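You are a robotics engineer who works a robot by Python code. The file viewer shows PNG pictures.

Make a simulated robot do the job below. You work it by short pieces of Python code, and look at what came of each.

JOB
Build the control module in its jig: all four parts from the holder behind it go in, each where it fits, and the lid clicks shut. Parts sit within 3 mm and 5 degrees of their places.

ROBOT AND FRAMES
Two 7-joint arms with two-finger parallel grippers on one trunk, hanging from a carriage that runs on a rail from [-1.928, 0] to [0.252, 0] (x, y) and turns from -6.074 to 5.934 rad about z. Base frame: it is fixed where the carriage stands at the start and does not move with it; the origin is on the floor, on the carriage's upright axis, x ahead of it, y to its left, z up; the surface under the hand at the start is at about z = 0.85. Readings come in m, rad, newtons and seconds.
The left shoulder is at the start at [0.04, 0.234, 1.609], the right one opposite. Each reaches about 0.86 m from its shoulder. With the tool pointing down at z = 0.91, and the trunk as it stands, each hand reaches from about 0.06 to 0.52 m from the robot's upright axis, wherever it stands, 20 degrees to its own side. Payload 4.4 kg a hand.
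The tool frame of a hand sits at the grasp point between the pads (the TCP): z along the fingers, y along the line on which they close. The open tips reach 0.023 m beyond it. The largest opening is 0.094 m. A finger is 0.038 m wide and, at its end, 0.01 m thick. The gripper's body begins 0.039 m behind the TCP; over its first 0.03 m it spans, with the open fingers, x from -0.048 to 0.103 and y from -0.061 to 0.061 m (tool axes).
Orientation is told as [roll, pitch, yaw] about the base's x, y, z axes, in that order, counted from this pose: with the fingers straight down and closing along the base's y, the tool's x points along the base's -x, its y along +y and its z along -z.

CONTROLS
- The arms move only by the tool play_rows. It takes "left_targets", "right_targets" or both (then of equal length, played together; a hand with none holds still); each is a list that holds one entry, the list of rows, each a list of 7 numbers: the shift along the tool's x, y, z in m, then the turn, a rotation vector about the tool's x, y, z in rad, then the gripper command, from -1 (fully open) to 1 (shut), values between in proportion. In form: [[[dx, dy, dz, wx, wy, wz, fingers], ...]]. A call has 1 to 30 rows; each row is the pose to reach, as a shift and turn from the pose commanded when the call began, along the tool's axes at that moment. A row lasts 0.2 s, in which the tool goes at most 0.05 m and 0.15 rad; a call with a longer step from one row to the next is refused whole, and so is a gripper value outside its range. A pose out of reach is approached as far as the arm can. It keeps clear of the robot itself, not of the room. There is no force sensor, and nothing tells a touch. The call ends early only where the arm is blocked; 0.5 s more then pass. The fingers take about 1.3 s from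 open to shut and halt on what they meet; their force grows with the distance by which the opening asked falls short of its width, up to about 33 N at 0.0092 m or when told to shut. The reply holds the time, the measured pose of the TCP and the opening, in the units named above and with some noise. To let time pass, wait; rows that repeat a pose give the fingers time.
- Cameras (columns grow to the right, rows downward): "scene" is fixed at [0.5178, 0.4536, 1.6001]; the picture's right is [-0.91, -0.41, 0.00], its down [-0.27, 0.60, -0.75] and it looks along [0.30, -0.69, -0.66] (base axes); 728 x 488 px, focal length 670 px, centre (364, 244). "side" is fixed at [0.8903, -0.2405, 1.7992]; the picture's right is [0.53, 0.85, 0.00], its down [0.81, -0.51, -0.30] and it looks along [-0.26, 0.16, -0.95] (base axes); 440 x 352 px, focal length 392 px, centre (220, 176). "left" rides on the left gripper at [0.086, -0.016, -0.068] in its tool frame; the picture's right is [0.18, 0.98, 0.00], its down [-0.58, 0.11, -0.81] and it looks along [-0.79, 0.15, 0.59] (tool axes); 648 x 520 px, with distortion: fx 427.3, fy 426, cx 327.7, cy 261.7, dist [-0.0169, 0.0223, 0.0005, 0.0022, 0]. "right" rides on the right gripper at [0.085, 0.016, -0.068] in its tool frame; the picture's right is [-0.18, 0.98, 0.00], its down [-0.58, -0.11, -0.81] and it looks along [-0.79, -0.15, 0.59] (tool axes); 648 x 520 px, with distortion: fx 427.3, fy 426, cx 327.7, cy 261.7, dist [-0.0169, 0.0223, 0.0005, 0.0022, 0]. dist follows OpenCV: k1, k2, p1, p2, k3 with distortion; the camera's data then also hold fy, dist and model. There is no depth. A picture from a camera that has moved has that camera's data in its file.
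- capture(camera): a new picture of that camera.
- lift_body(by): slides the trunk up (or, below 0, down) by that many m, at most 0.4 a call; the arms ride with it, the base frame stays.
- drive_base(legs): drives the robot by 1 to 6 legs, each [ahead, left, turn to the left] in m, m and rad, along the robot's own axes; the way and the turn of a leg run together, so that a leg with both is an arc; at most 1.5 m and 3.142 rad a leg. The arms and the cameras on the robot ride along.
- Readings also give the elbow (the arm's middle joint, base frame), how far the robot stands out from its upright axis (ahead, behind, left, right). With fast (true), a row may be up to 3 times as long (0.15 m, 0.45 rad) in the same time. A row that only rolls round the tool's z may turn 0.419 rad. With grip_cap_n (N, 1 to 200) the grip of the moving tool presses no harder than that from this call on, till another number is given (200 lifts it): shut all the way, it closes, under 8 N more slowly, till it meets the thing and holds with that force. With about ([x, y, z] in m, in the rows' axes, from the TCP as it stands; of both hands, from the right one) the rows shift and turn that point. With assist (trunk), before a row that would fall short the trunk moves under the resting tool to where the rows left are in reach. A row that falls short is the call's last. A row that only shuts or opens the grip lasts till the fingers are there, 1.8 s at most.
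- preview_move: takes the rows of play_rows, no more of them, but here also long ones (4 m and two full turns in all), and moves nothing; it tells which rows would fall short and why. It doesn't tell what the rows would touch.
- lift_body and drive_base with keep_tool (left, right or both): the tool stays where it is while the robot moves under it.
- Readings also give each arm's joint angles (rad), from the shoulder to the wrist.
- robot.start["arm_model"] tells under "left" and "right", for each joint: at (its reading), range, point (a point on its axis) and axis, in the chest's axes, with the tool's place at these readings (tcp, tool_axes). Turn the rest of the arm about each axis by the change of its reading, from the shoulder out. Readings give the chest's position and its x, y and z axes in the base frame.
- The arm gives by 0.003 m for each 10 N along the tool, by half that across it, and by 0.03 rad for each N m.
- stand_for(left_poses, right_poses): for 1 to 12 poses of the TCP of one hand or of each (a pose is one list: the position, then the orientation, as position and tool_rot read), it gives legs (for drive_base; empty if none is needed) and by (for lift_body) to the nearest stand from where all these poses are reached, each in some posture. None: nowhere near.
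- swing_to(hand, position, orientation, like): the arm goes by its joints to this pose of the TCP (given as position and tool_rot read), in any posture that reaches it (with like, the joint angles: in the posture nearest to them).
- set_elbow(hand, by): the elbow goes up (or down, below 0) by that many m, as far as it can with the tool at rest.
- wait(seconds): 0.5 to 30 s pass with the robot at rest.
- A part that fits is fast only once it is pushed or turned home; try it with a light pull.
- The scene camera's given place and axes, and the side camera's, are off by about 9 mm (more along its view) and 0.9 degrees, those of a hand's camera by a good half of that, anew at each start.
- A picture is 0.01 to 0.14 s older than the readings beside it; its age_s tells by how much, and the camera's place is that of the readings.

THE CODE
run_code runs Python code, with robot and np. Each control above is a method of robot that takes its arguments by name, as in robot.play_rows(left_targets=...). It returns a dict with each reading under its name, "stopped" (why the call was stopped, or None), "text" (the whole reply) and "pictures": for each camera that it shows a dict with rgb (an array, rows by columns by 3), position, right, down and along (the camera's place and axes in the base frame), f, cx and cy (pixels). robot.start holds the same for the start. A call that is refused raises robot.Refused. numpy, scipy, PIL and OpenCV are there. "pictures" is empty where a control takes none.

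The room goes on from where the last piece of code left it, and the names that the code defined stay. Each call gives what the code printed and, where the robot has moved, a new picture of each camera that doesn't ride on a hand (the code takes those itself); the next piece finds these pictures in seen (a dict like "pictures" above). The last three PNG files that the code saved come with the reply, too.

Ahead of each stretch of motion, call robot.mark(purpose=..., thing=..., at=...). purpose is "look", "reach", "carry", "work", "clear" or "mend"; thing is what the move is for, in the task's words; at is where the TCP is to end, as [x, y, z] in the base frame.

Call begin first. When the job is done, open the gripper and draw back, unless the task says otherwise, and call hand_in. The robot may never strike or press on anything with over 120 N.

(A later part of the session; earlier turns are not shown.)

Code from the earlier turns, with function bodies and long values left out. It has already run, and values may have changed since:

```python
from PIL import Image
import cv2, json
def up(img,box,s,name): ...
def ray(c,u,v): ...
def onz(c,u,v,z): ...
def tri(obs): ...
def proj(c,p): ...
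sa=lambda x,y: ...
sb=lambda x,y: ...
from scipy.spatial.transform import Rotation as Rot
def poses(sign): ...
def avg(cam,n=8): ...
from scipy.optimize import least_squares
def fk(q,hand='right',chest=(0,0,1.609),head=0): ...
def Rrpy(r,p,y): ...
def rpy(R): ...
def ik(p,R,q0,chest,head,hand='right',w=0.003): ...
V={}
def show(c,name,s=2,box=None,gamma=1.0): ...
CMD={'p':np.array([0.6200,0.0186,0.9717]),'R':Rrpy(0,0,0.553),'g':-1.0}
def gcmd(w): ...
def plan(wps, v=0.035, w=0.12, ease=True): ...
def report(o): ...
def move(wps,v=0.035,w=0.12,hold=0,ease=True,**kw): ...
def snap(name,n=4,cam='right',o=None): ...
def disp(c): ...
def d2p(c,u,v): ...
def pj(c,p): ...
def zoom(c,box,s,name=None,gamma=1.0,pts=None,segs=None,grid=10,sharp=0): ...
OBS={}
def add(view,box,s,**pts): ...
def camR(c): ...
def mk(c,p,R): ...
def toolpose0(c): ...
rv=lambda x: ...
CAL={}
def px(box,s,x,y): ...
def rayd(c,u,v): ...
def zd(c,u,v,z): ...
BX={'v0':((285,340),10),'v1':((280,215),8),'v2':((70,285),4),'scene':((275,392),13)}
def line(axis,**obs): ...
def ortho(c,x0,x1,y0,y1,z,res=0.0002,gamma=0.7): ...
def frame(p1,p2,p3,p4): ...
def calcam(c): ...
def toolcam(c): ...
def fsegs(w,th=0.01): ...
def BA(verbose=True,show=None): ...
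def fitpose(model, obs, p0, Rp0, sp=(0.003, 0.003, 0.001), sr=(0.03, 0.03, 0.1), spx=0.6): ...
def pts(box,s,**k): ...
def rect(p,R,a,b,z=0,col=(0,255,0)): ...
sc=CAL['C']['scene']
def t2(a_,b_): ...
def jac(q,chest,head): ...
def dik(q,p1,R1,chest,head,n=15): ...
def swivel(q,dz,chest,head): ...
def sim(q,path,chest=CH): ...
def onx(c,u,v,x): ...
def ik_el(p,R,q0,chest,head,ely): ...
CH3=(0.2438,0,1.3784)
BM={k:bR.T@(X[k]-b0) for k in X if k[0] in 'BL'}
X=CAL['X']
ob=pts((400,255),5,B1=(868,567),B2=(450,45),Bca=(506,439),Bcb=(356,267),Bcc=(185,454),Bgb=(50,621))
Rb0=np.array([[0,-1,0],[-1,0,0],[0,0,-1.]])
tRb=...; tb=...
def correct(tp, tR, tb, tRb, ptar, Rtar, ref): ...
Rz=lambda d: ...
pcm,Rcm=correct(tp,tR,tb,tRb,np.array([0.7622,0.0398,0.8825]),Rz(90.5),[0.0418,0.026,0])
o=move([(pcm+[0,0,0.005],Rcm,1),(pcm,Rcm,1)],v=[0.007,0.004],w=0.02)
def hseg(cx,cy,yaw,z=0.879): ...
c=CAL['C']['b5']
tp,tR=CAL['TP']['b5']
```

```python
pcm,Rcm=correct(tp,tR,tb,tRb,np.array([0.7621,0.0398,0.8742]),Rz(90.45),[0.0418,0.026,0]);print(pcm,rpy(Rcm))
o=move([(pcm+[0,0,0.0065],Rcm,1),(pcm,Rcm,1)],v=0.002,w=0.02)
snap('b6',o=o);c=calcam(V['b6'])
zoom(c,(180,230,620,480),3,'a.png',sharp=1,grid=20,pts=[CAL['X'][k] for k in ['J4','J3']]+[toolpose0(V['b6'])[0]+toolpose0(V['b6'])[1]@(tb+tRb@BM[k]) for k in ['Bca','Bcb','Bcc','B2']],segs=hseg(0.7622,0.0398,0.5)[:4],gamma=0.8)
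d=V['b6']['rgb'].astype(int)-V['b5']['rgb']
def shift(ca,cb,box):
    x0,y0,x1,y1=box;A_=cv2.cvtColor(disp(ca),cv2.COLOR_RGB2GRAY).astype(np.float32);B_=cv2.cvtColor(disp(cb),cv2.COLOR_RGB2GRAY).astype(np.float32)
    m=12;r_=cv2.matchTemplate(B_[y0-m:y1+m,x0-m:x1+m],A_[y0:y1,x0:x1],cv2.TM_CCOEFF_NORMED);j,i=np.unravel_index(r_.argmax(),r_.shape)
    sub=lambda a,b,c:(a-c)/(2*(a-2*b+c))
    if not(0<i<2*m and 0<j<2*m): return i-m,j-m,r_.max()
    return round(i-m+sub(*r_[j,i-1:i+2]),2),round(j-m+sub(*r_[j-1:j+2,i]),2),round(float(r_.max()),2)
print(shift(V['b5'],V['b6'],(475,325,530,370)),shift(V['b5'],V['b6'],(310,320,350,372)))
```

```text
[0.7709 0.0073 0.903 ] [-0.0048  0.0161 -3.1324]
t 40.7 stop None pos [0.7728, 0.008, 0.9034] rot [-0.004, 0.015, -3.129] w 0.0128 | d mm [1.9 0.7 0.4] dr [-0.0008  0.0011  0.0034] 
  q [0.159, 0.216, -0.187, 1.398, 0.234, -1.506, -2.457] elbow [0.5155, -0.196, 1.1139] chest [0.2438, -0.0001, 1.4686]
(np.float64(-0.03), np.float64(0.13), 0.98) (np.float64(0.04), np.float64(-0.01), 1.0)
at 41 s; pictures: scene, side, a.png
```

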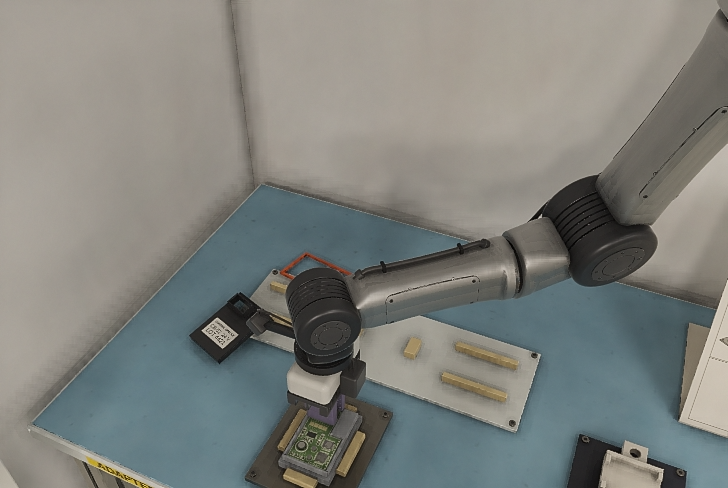

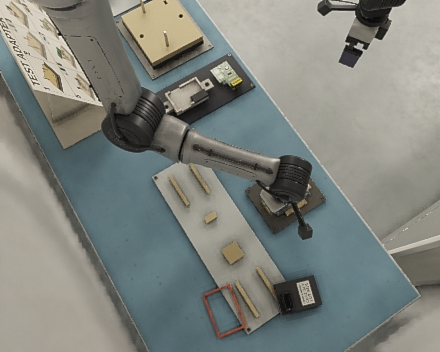

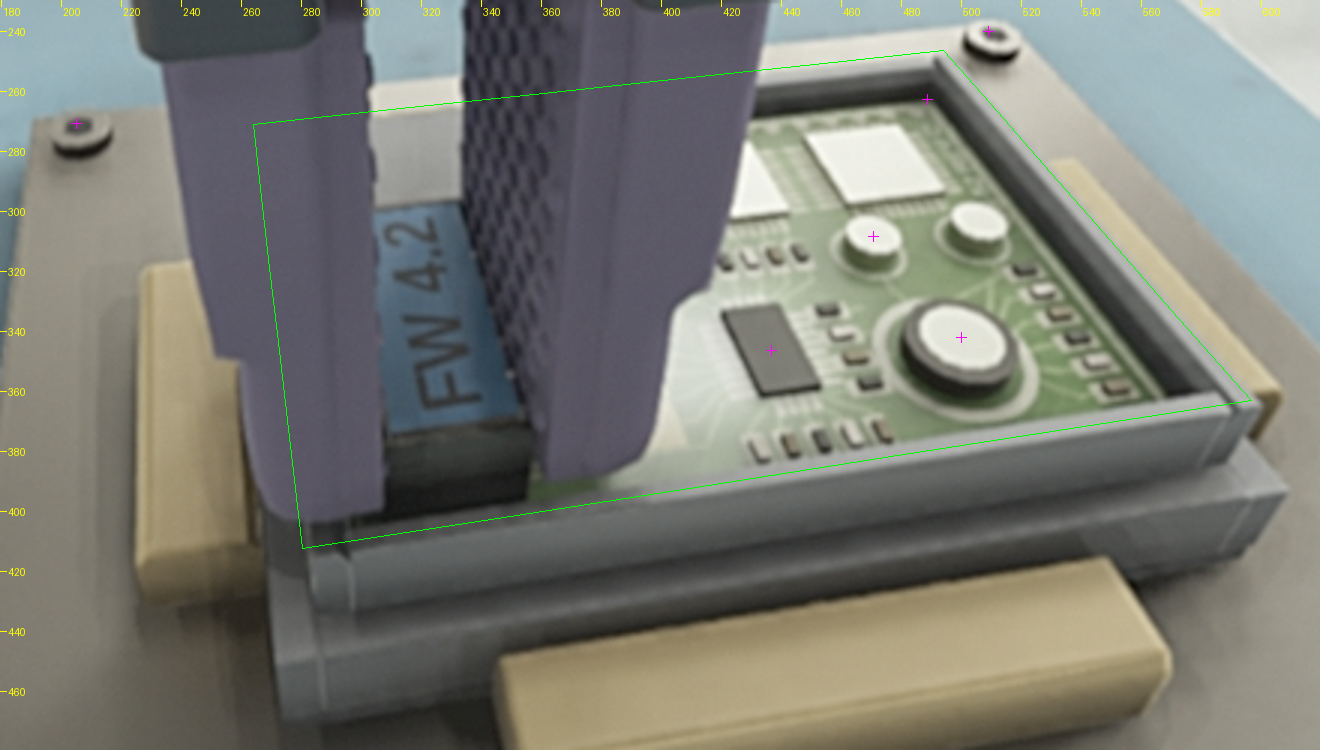

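```python
robot.mark(purpose='clear',thing='circuit board',at=[0.78,0.0,0.95])
o=move([(CMD['p'],CMD['R'],gcmd(0.022))])
snap('b7',o=o);c=calcam(V['b7'])
zoom(c,(180,230,620,480),3,'a.png',sharp=1,grid=20,pts=[CAL['X'][k] for k in ['J4','J3']],segs=hseg(0.7622,0.0398,0.5)[:4],gamma=0.8)
for bx in [(475,325,530,370),(315,320,345,372),(495,292,520,315),(195,265,220,285),(500,234,522,252)]: print(shift(V['b6'],V['b7'],bx))
```

```text
t 41.8 stop None pos [0.7724, 0.0081, 0.9034] rot [-0.004, 0.016, -3.129] w 0.0219 | d mm [1.5 0.8 0.4] dr [-0.0008  0.0001  0.0034] 
  q [0.159, 0.216, -0.187, 1.4, 0.234, -1.506, -2.456] elbow [0.5155, -0.196, 1.1139] chest [0.2438, -0.0001, 1.4686]
(np.float64(-1.04), np.float64(1.65), 0.99)
(np.float64(-0.16), np.float64(2.27), 0.64)
(np.float64(-1.36), np.float64(2.1), 0.99)
(np.float64(-1.32), np.float64(0.66), 0.77)
(np.float64(0.18), np.float64(0.32), 0.98)
at 42 s; pictures: scene, side, a.png
```

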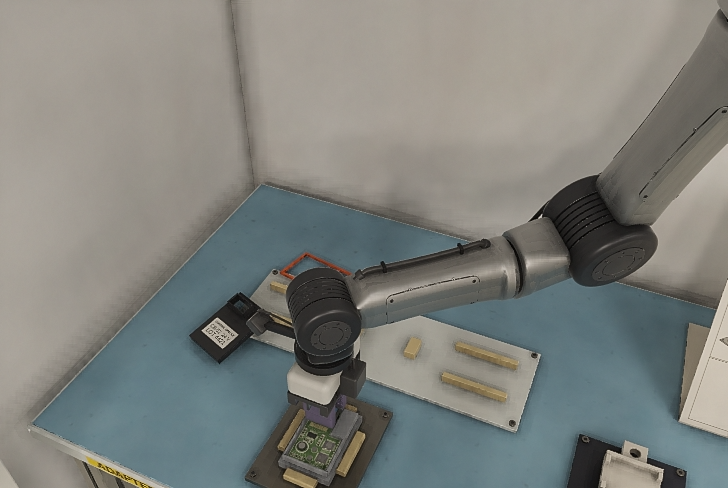

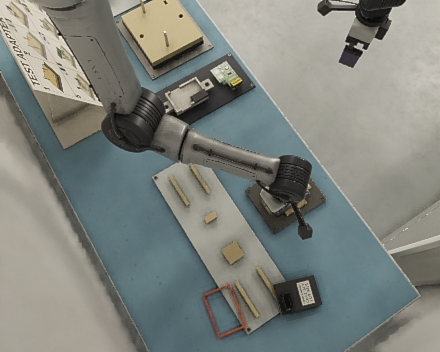

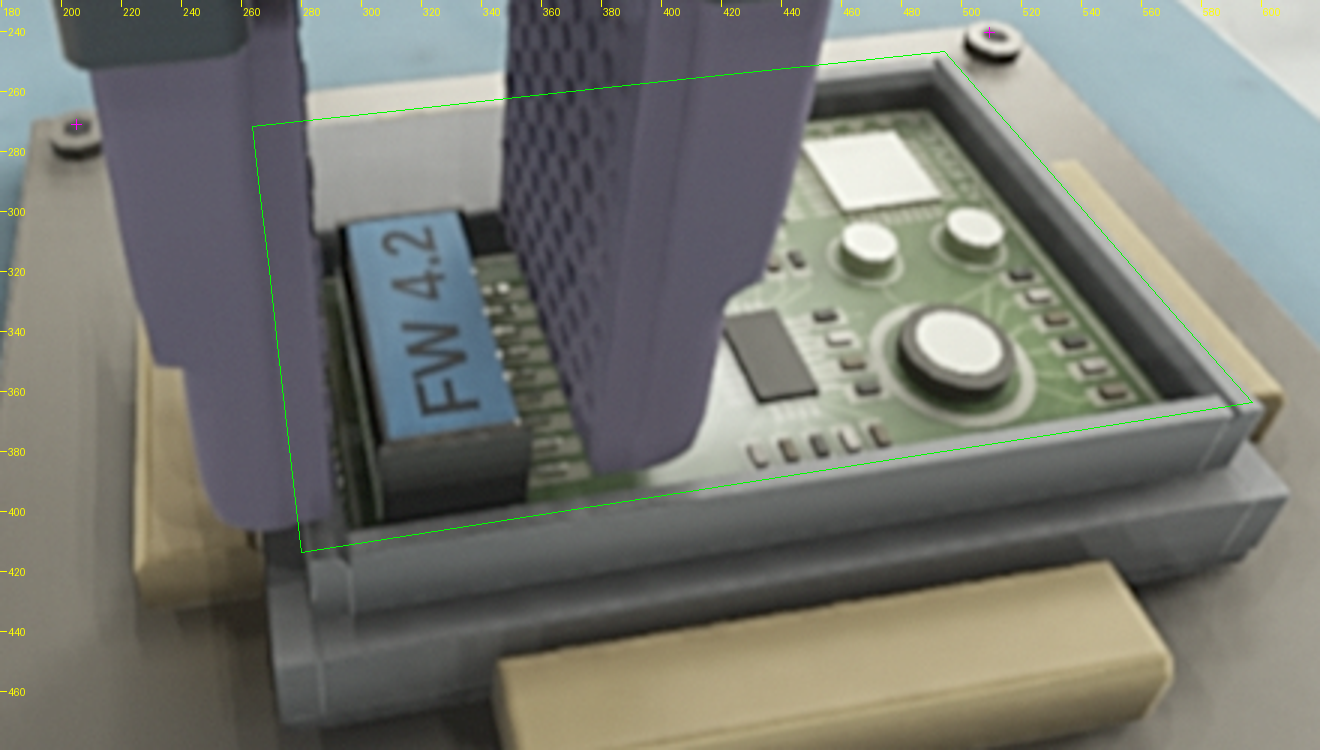

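```python
BX.update(b4=((180,300),6),v12=((100,250),4),v13=((150,300),4))
print('rib -y edge',line(0,b4=[(1065,650),(1130,870)],v12=[(790,1003),(1310,950)],v13=[(582,702),(930,647)]))
print('rib +y edge',line(0,b4=[(1145,640),(1205,860)],v12=[(760,928),(1250,880)],v13=[(585,655),(915,603)]))
print('rib foot',line(0,b4=[(1025,655),(1090,880)],v12=[(770,1075),(1300,1025)],v13=[(590,748),(925,700)]))
BX.update(b4=((400,255),5))
print('rib2 -y edge',line(0,b4=[(452,660),(555,810)],v12=[(720,365),(1060,365)],v13=[(390,290),(795,243)]))
print('rib2 +y edge',line(0,b4=[(515,650),(622,798)],v12=[(720,328),(1040,328)],v13=[(390,260),(795,215)]))
print('pad P2',tri([(CAL['C']['b4'],*d2p(CAL['C']['b4'],*px((400,255),5,502,768))),(CAL['C']['v13'],*d2p(CAL['C']['v13'],*px((150,300),4,738,260))),(CAL['C']['v12'],*d2p(CAL['C']['v12'],*px((100,250),4,977,381)))]))
print('pad P4',tri([(CAL['C']['b4'],*d2p(CAL['C']['b4'],*px((180,300),6,1218,782))),(CAL['C']['v13'],*d2p(CAL['C']['v13'],*px((150,300),4,831,598))),(CAL['C']['v12'],*d2p(CAL['C']['v12'],*px((100,250),4,1140,862)))]))
add('b7',(180,230),3,J3=(994,37),J4=(78,127),h1=(1257,405),l1=(1288,494),l2=(277,663),h3=(944,52))
BA(['b7'],show='hl')
ob=pts((180,230),3,Bca=(959,343),Bcb=(869,243),Bcc=(770,355),L1=(346,227),L2=(459,210),L3=(520,421),L4=(388,439))
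fitpose(BM,[(CAL['C']['b7'],ob)],np.array([0.7884,-0.0018,0.8735]),Rz(90.45),sp=(0.001,0.001,0.003),sr=(0.03,0.03,0.02));
```

```text
rib -y edge (array([0.0212, 0.8662]), array([ 0. ,  0. ,  0.1,  0.4, -0.3, -0.2]))
rib +y edge (array([0.0257, 0.8665]), array([ 0.4, -0.3,  0. ,  0.5, -0.4, -0.2]))
rib foot (array([0.0201, 0.8596]), array([-0. ,  0.1,  0.7,  0.5, -0.4, -0.8]))
rib2 -y edge (array([0.0712, 0.8691]), array([-0.1,  0.5,  0.2,  0.2, -0.6, -0.3]))
rib2 +y edge (array([0.0766, 0.8683]), array([-0. ,  0.6,  0.2,  0.4, -0.7, -0.5]))
pad P2 (array([0.7793, 0.0696, 0.8691]), [np.float64(0.0002925999458966313), np.float64(0.0002728374372942546), np.float64(7.74977037333153e-05)])
pad P4 (array([0.7796, 0.0263, 0.8692]), [np.float64(0.0005178522850288917), np.float64(0.0005120757021425889), np.float64(3.493631149543216e-05)])
cost 63.05801578617687 513 mount [ 0.0015 -0.0006 -0.0041 -0.0079  0.0104  0.001  -0.0008  0.0009 -0.    ] sd [0.0003 0.0002 0.0005 0.0016 0.0015 0.0013 0.0002 0.0001 0.0005]
b7 [-0.0006 -0.0003 -0.      0.0005  0.0007  0.0003] {'J3': [0.0, -0.2], 'J4': [0.1, 0.1], 'h1': [0.4, 0.3], 'l1': [-0.5, -0.3], 'l2': [-0.2, -0.1], 'h3': [-0.1, 0.2]}
F [[-1.2, 0.4], [-0.3, 0.3], [0.3, 0.3], [0.2, -0.0], [0.4, 0.1], [-0.1, -0.5], [0.8, -1.3]]
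h1 [0.792  0.0853 0.8798] [0.4 0.5 0.7]
h2 [ 0.7925 -0.0057  0.8787] [0.3 0.2 0.7]
h3 [0.7321 0.0844 0.8797] [0.3 0.4 0.6]
l1 [0.7939 0.0927 0.867 ] [1.4 2.3 2.7]
l2 [ 0.7933 -0.0095  0.8642] [1.6 0.2 3.1]
pose [ 0.7885 -0.0013  0.873 ] [-1.12 -0.73 90.55] sd [0.42 0.13 0.51] [0.31 0.43 0.25] res [-0.3 -0.4  0.5  0.  -0.1  0.5  0.2 -0.8 -0.5  0.6  0.1  0.   0.1  0.1]
at 42 s; pictures: none, as the robot has not moved
```

```python
path=[(CMD['p']+[0,0,0.025],rpy(CMD['R'])),([0.80,-0.04,0.96],(0,0,3.12)),([0.90,-0.20,0.965],(0,0,3.0))]
q=sim(np.array(o['right_joint angles']),path)
sim(q,[([0.90,-0.20,0.965],(0,0,3.0)),([0.945,-0.243,0.94],(0,0,2.965)),([0.925,-0.24,0.878],(-0.085,0,2.965))],CH3)
o=move([(np.array(path[0][0]),CMD['R'],CMD['g'])],v=0.013)
robot.mark(purpose='reach',thing='red gasket',at=[0.925,-0.24,0.878])
o=move([(np.array(p_),Rrpy(*r_),gcmd(0.080)) for p_,r_ in path[1:]],v=0.035)
snap('g0',o=o)
o=robot.lift_body(by=-0.09,keep_tool='right');report(o)
snap('g1',o=o);show(V['g1'],'a.png')
```

```text
[0.7709 0.0073 0.928 ] [ 0.15  0.23 -0.18  1.49  0.24 -1.58 -2.44] [ 0.5154 -0.1999  1.1111]
    [0.8, -0.04, 0.96] [ 0.15  0.31 -0.1   1.54  0.32 -1.67 -2.48] [ 0.5318 -0.2271  1.1195]
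    [0.9, -0.2, 0.965] [ 0.22  0.52  0.1   1.25  0.48 -1.55 -2.69] [ 0.5864 -0.2866  1.1599]
    [0.9, -0.2, 0.965] [ 0.22  0.58  0.15  1.48  0.54 -1.79 -2.62] [ 0.5936 -0.3051  1.0816]
    [0.945, -0.243, 0.94] [ 0.32  0.62  0.14  1.2   0.53 -1.65 -2.73] [ 0.6234 -0.3023  1.102 ]
    [0.925, -0.24, 0.878] [ 0.25  0.57  0.17  1.12  0.57 -1.49 -2.79] [ 0.6014 -0.2967  1.0834]
t 42.9 stop None pos [0.7716, 0.0076, 0.9293] rot [-0.004, 0.016, -3.129] w 0.0219 | d mm [0.7 0.3 1.3] dr [-0.0008  0.0001  0.0034] 
  q [0.15, 0.218, -0.168, 1.485, 0.234, -1.585, -2.456] elbow [0.5155, -0.1993, 1.1122] chest [0.2438, -0.0001, 1.4683]
t 45.2 stop None pos [0.8997, -0.201, 0.9648] rot [0.001, -0.002, 3.004] w 0.0802 | d mm [-0.3 -1.  -0.2] dr [-0.0007  0.0021  0.004 ] 
  q [0.22, 0.52, 0.101, 1.248, 0.48, -1.555, -2.693] elbow [0.5839, -0.2825, 1.1595] chest [0.2438, -0.0001, 1.4681]
t 47.3 stop None pos [0.8991, -0.2006, 0.9658] rot [0.001, 0.0, 3.004] w 0.0802 | d mm [-0.9 -0.6  0.8] dr [-0.001   0.0001  0.004 ] 
  q [0.216, 0.574, 0.155, 1.487, 0.527, -1.798, -2.628] elbow [0.5943, -0.304, 1.0787] chest [0.2441, -0.0008, 1.3782]
at 47 s; pictures: scene, side, a.png
```

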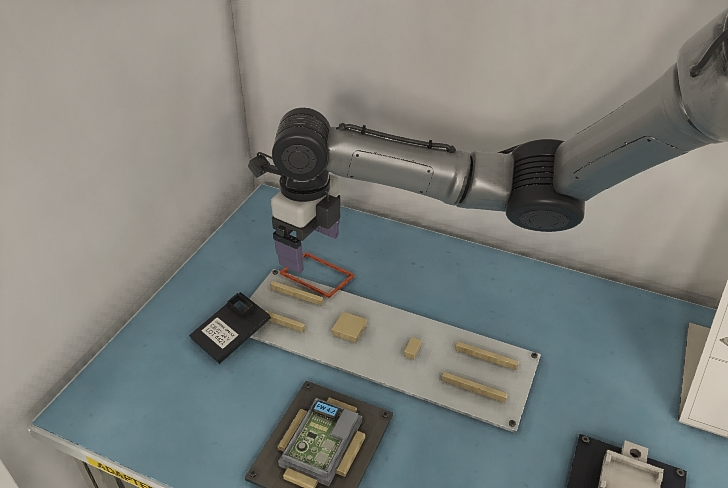

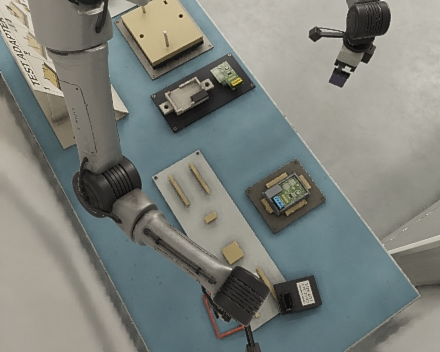

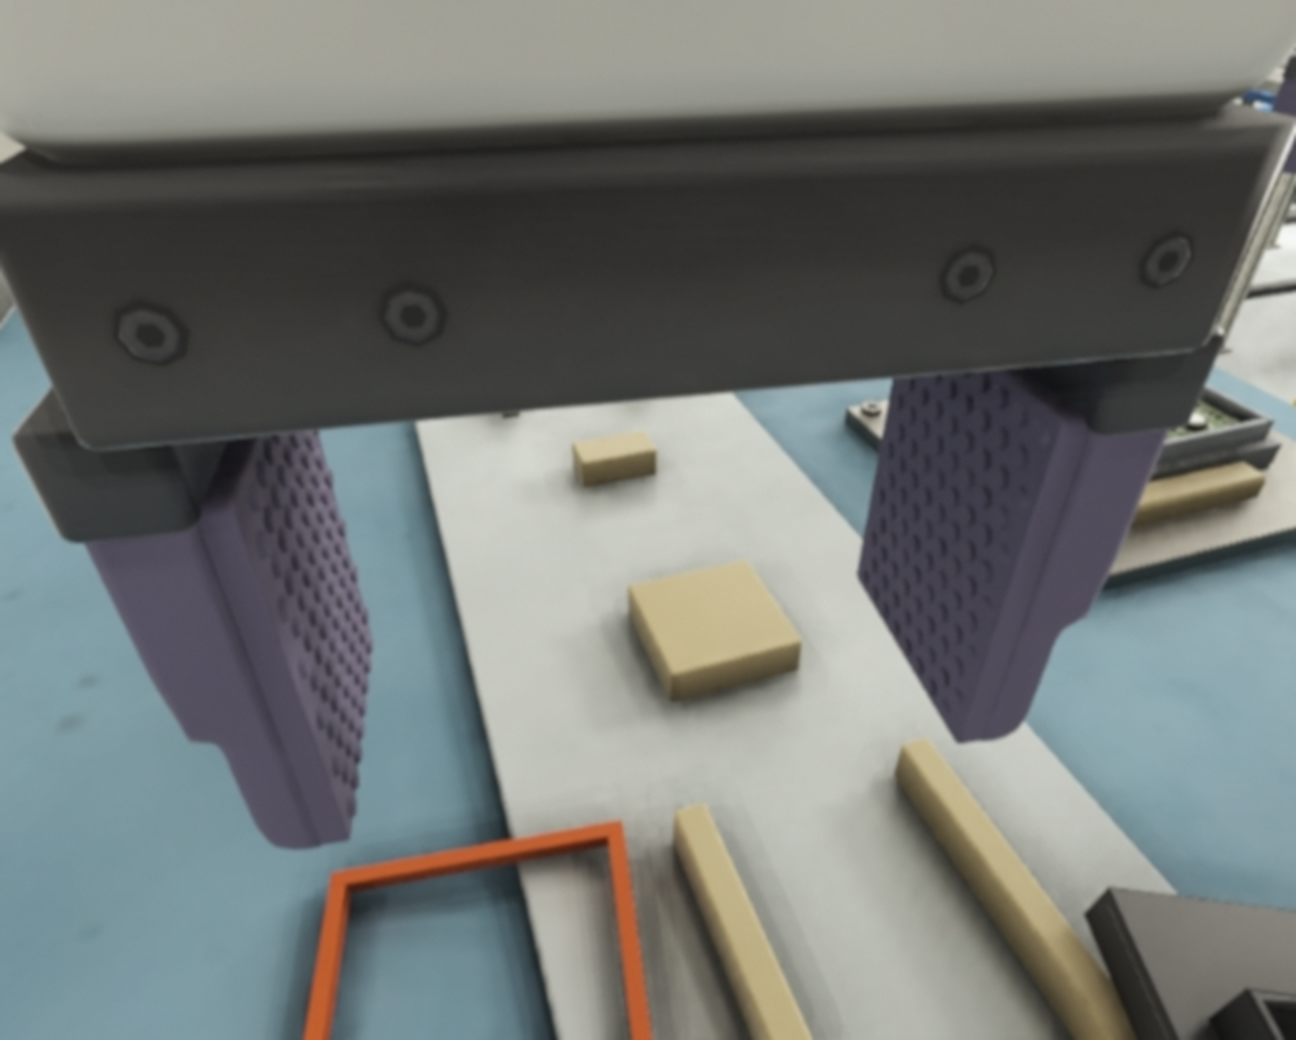

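```python
X=CAL['X'];gc,gR,Lu,Lv=frame(X['G4'],X['G1'],X['G3'],X['G2']);print(gc,np.degrees(Rot.from_matrix(gR).as_euler('xyz')),Lu,Lv)
Rg=np.stack([gR[:,0],-gR[:,1],-gR[:,2]],1)
o=move([(gc+gR@np.array([0.026,0,0.052]),Rg,gcmd(0.080))],v=0.018,w=0.04)
snap('g2',o=o);show(V['g2'],'a.png')
zoom(calcam(V['g2']),(150,280,450,400),5,'b.png',sharp=1,grid=20,pts=[X[k] for k in ['G1','G2','G3','G4','S1']],gamma=0.9)
zoom(calcam(V['g1']),(150,380,450,520),5,'c.png',sharp=1,grid=20,pts=[X[k] for k in ['G1','G2','G3','G4','S1']],gamma=0.9)
```

```text
[ 0.9106 -0.237   0.857 ] [  4.7879  -0.1439 -10.2241] 0.09953922588119718 0.06775970513326933
t 49.0 stop None pos [0.9362, -0.2471, 0.9084] rot [-0.08, 0.003, 2.967] w 0.0802 | d mm [ 0.9 -1.2 -0.5] dr [-0.0036  0.0001  0.0038] 
  q [0.262, 0.627, 0.14, 1.166, 0.627, -1.539, -2.756] elbow [0.6122, -0.3127, 1.099] chest [0.2441, -0.0009, 1.3785]
at 49 s; pictures: scene, side, a.png, b.png, c.png
```

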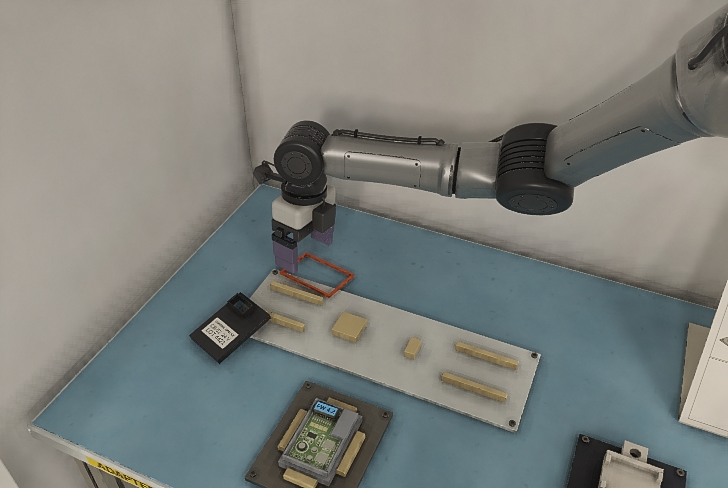

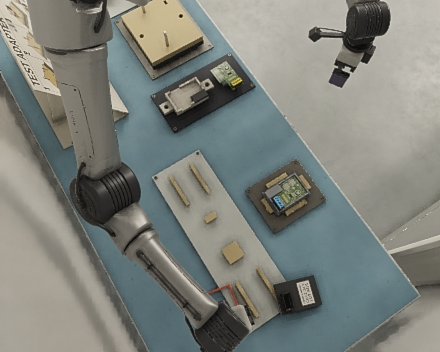

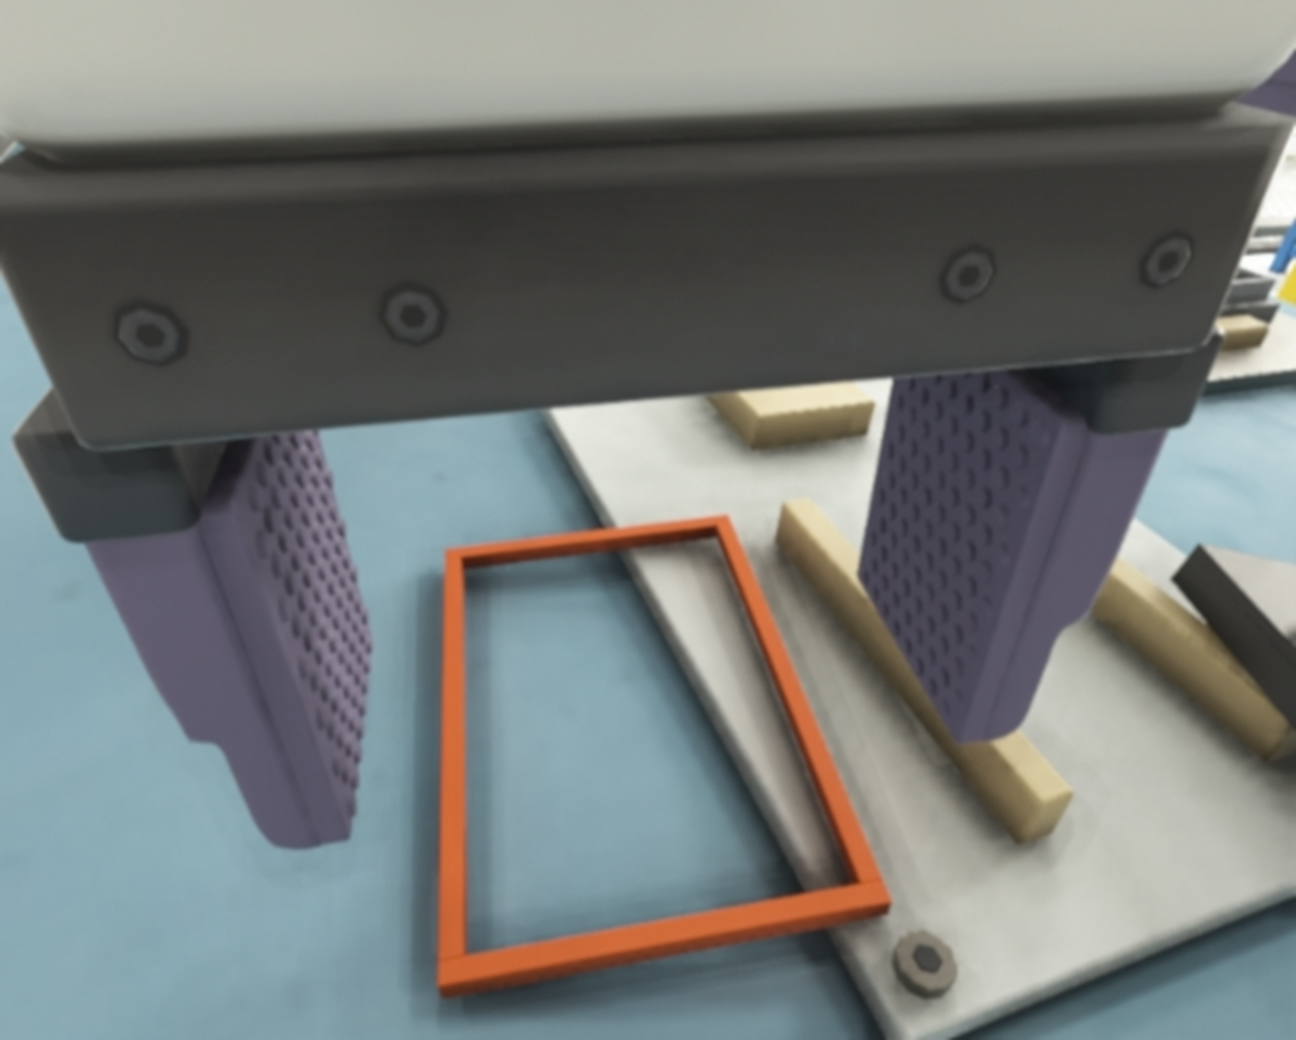

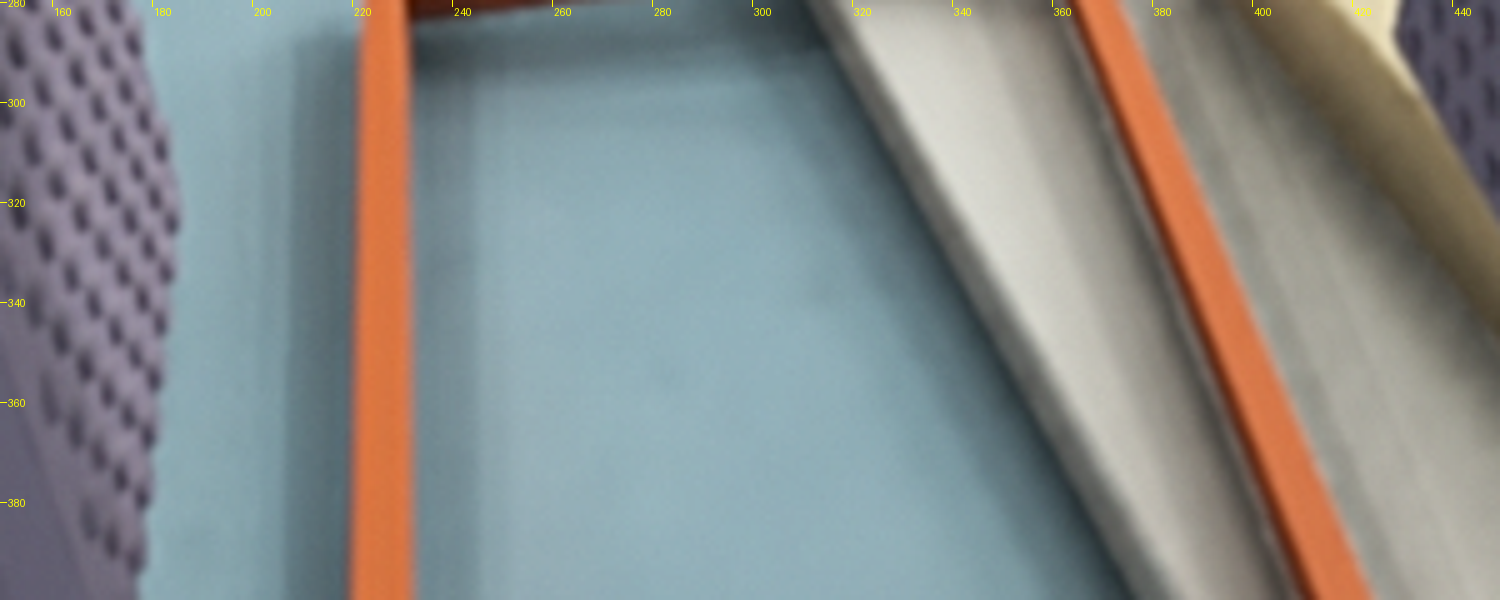

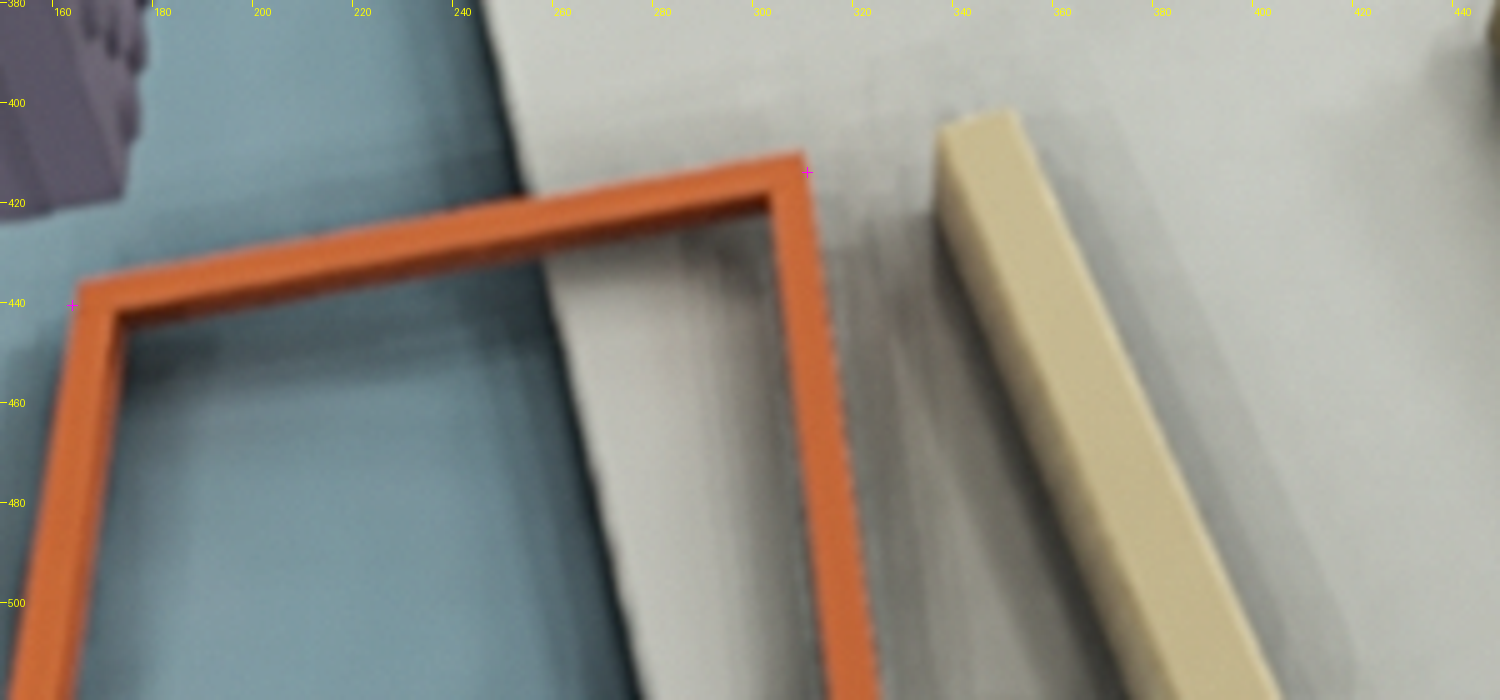

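```python
zoom(V['g2'],(205,235,425,305),7,'a.png',sharp=0.7,grid=20)
zoom(V['g2'],(205,380,545,510),4,'b.png',sharp=0.7,grid=20)
I1=zoom(V['g2'],(208,460,268,505),12,sharp=0.7,grid=10);I2=zoom(V['g2'],(400,425,460,470),12,sharp=0.7,grid=10)
Image.fromarray(np.hstack([I1,I2])).save('c.png')
```

```text
at 49 s; pictures: a.png, b.png, c.png
```

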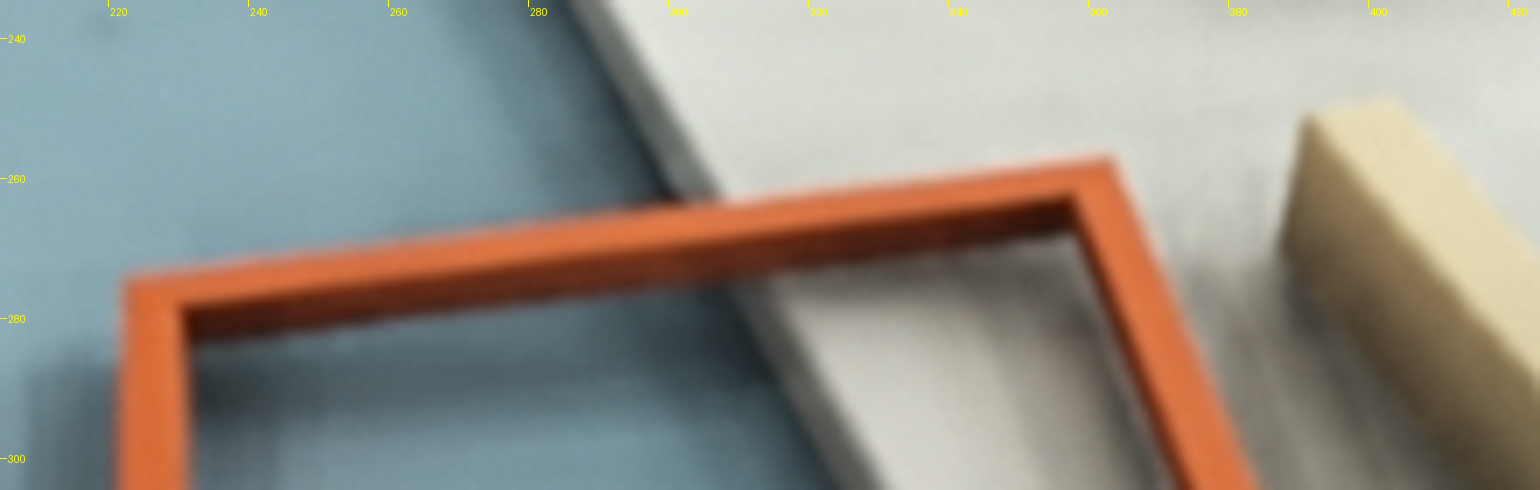

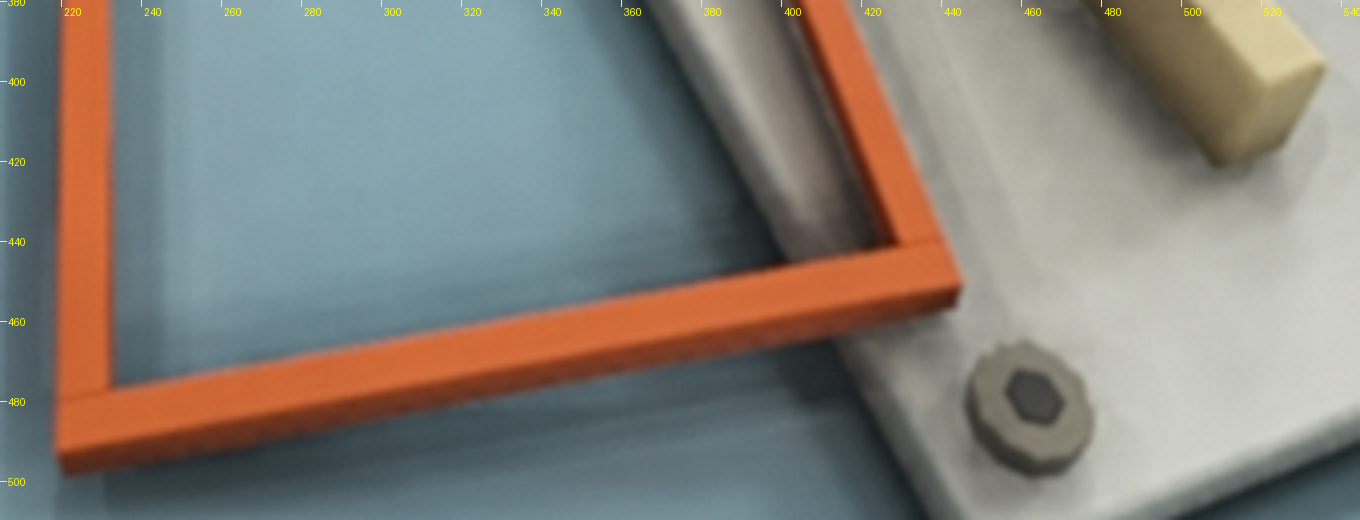

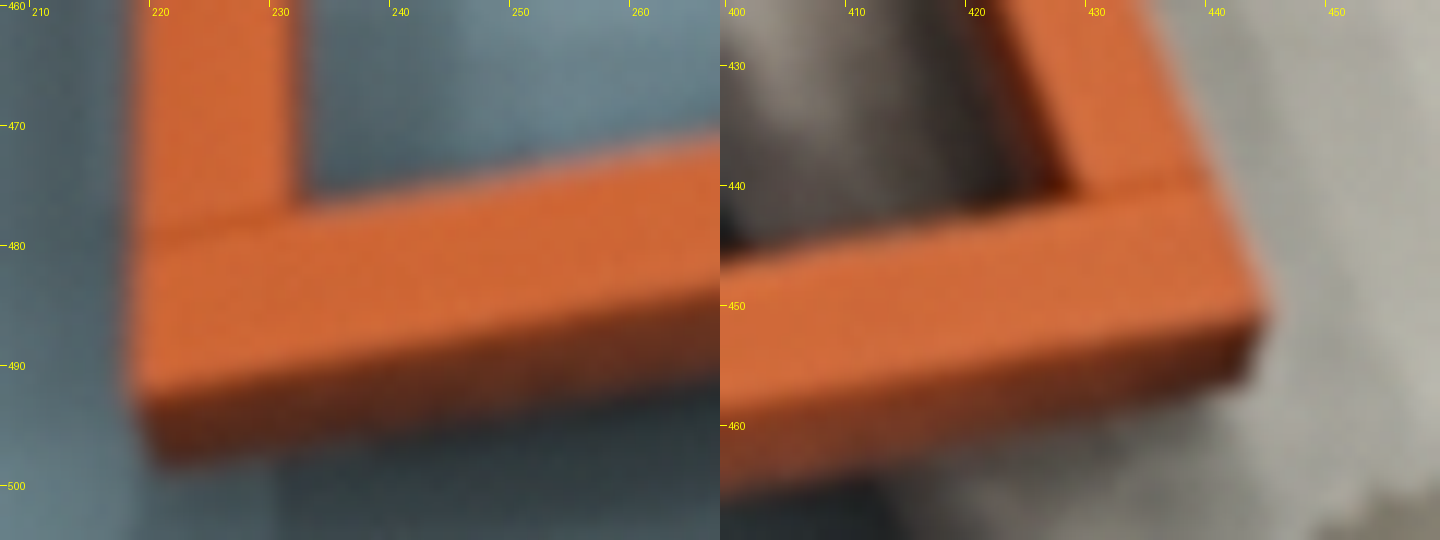

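```python
for v,ks in (('start',['G2','G3']),('v3',['G2']),('side',['G1','G2','G3','G4']),('scene',['G3'])):
    for k in ks: OBS[v].pop(k,None)
add('g2',(205,235),7,G2=(123,277),G3=(1113,154),Gi2=(181,306),Gi3=(1073,193),R1=(1310,116))
add('g2',(208,460),12,G1=(127,402));add('g2',(400,425),12,G4=(551,310));add('g2',(205,380),4,S1=(1034,397))
add('g1',(150,380),5,G2=(79,283),G3=(805,150),Gi2=(115,316),Gi3=(769,192),R1=(936,127))
add('g1',(0,0),2,J4=(871,408))
BA(['g1','g2','start'],show='GRS')
X=CAL['X'];C=CAL['C']
og2=dict(OBS['g2']);og2.update(pts((205,235),7,Gi2b=(192,348),Gi3b=(1075,232)));og2.update(pts((208,460),12,Gi1=(303,208),G1b=(157,472)));og2.update(pts((400,425),12,Gi4=(363,196),G4b=(528,385)))
def gmodel(a,b,w,t):
    M={}
    for k,(s1,s2) in {'1':(1,-1),'2':(-1,-1),'3':(-1,1),'4':(1,1)}.items():
        M['G'+k]=np.array([s1*a,s2*b,0]);M['Gi'+k]=np.array([s1*(a-w),s2*(b-w),0]);M['G'+k+'b']=M['G'+k]-[0,0,t];M['Gi'+k+'b']=M['Gi'+k]-[0,0,t]
    return M
def f(x):
    M=gmodel(*x[6:]);R=rv(x[3:6])@gR;p=gc+x[:3];r=[]
    for v,d in (('g2',og2),('g1',OBS['g1']),('start',OBS['start']),('scene',OBS['scene'])):
        ks=[k for k in d if k in M];r.append((pj(C[v],[p+R@M[k] for k in ks])-np.array([d[k] for k in ks])).ravel())
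    return np.concatenate(r)
s=least_squares(f,np.r_[np.zeros(6),.05,.034,.004,.003],x_scale=0.001);print(s.x,s.fun.round(1))
gc2=gc+s.x[:3];gR2=rv(s.x[3:6])@gR;GD=s.x[6:];GM=gmodel(*GD);print(gc2,np.degrees(Rot.from_matrix(gR2).as_euler('xyz')))
for k in ['G1b','G2b','G3b','G4b']: print(k,gc2+gR2@GM[k])
print('rail',zd(C['g2'],*px((205,380),4,1268,90),X['R1'][2]),[zd(C['g2'],*px((205,380),4,1222,170),z) for z in (0.855,0.856,0.857)],[zd(C['g2'],*px((205,235),7,1278,250),z) for z in (0.855,0.856,0.857)])
tp,tR=CAL['TP']['g2'];print(tp,rpy(tR),CMD['p'],rpy(CMD['R']))
```

```text
cost 61.197991793129795 537 mount [ 0.0016 -0.0006 -0.0041 -0.0085  0.01    0.0004 -0.0008  0.0009  0.    ] sd [0.0003 0.0002 0.0005 0.0015 0.0014 0.0012 0.0002 0.0001 0.0005]
start [-0.0001  0.0003 -0.      0.0012  0.0004  0.0009] {'S1': [-0.1, 0.0], 'G1': [0.5, -0.1], 'G4': [-0.6, 0.1], 'B1': [-0.7, 0.5], 'B2': [-0.0, 0.1], 'B3': [-0.2, -0.5], 'B4': [-0.2, -0.3], 'Bca': [0.0, -0.0], 'Bcb': [0.2, 0.3], 'Bcc': [0.2, -0.3], 'Bgc': [0.2, 0.4], 'Bgb': [0.4, 0.5], 'Bga': [-0.2, -0.3], 'Bgd': [-0.2, -0.2]}
g2 [-0.0003  0.0002  0.      0.0003  0.0003 -0.0001] {'G2': [0.2, -0.1], 'G3': [0.2, 0.1], 'Gi2': [0.2, 0.1], 'Gi3': [0.1, 0.1], 'R1': [-0.6, -0.3], 'G1': [0.1, -0.0], 'G4': [-0.1, 0.0], 'S1': [-0.0, -0.0]}
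g1 [ 0.0003 -0.0001  0.0003  0.0005  0.0005 -0.    ] {'G2': [-0.1, 0.2], 'G3': [-0.2, -0.1], 'Gi2': [-0.2, -0.1], 'Gi3': [-0.1, -0.1], 'R1': [0.6, 0.3], 'J4': [0.0, -0.1]}
F [[-1.2, 0.5], [-0.3, 0.4], [0.3, 0.2], [0.2, -0.2], [0.5, 0.1], [-0.2, -0.5], [0.8, -1.3]]
G1 [ 0.9538 -0.2796  0.8537] [0.6 0.4 1. ]
G2 [ 0.8542 -0.2613  0.8546] [0.8 0.4 0.9]
G3 [ 0.8661 -0.194   0.8611] [1.  0.5 1.2]
G4 [ 0.9659 -0.2129  0.8603] [0.5 0.5 0.9]
Gi2 [ 0.8586 -0.2582  0.8548] [1.  0.4 1.2]
Gi3 [ 0.869  -0.1984  0.8606] [1.  0.5 1.2]
R1 [ 0.8712 -0.1823  0.8661] [1.  0.6 1.2]
S1 [ 0.9741 -0.2115  0.8578] [0.4 0.5 0.7]
S2 [ 0.5497 -0.2114  0.8581] [0.4 0.7 1. ]
S3 [ 0.5498 -0.0872  0.8572] [0.8 1.4 2.2]
[-0.0006  0.0001  0.0003  0.0242  0.0145 -0.0037  0.0505  0.0342  0.0038  0.0037] [ 0.4 -0.1  0.2 -0.2  0.3 -0.2  0.2 -0.2  0.4 -0.2  0.5 -0.  -0.  -0.1 -0.3  0.3 -0.8  0.2  0.1 -0.1 -0.4  0.1  0.5  0.   0.1  0.2 -0.5  0.2 -0.1 -0.3 -0.5
  0.5  0.5  0.5 -0.8  0.3  0.1  0.6  0.4  0.1 -0.1 -0.2]
[ 0.91   -0.2369  0.8573] [  6.0007   0.9218 -10.4293]
G1b [ 0.9534 -0.2791  0.8492]
G2b [ 0.8542 -0.2608  0.8509]
G3b [ 0.8666 -0.1939  0.858 ]
G4b [ 0.9659 -0.2122  0.8564]
rail [ 0.9618 -0.182   0.8661] [array([ 0.9618, -0.1822,  0.855 ]), array([ 0.9622, -0.183 ,  0.856 ]), array([ 0.9627, -0.1838,  0.857 ])] [array([ 0.8721, -0.183 ,  0.855 ]), array([ 0.8733, -0.1838,  0.856 ]), array([ 0.8744, -0.1846,  0.857 ])]
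[ 0.9355 -0.2458  0.9086] [-0.0795  0.003   2.9672] [ 0.9353 -0.2459  0.9089] [-0.0836  0.0025  2.9631]
at 49 s; pictures: none, as the robot has not moved
```

```python
hR=Rot.from_euler('xyz',[5.1,0.9,-10.43],degrees=True).as_matrix()
Rg=np.stack([hR[:,0],-hR[:,1],-hR[:,2]],1)
tip=gc2+gR2@np.array([0.012,0,-0.0030]);pg=tip-Rg[:,2]*0.0231
for xx in (0.019,-0.019):
    for y in (0.047,0.0342,-0.0342,-0.047): print(xx,y,pg+Rg@np.array([xx,y,0.0231]))
dR=CMD['R']@tR.T
pgc=pg+(CMD['p']-tp);Rgc=dR@Rg;print(pgc,rpy(Rgc))
o=move([(pgc-Rg[:,2]*0.012,Rgc,gcmd(0.0738)),(pgc,Rgc,gcmd(0.0738))],v=[0.012,0.004])
snap('g3',o=o)
zoom(calcam(V['g3']),(120,200,560,520),3,'a.png',sharp=0.7,grid=20,segs=rect(gc2,gR2,GD[0],GD[1]))
```

```text
0.019 0.047 [ 0.932  -0.2882  0.8497]
0.019 0.0342 [ 0.9343 -0.2757  0.8508]
0.019 -0.0342 [ 0.9467 -0.2087  0.8569]
0.019 -0.047 [ 0.949  -0.1962  0.858 ]
-0.019 0.047 [ 0.8946 -0.2813  0.8503]
-0.019 0.0342 [ 0.8969 -0.2688  0.8514]
-0.019 -0.0342 [ 0.9093 -0.2018  0.8575]
-0.019 -0.047 [ 0.9117 -0.1893  0.8586]
[ 0.9216 -0.2409  0.8775] [-0.0931 -0.0162  2.9556]
t 50.6 stop None pos [0.9212, -0.2412, 0.8769] rot [-0.089, -0.014, 2.957] w 0.0737 | d mm [-0.4 -0.3 -0.6] dr [-0.0045 -0.0014  0.0015] 
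  q [0.239, 0.599, 0.131, 1.126, 0.627, -1.482, -2.758] elbow [0.6012, -0.305, 1.09] chest [0.2441, -0.0009, 1.3786]
at 51 s; pictures: scene, side, a.png
```

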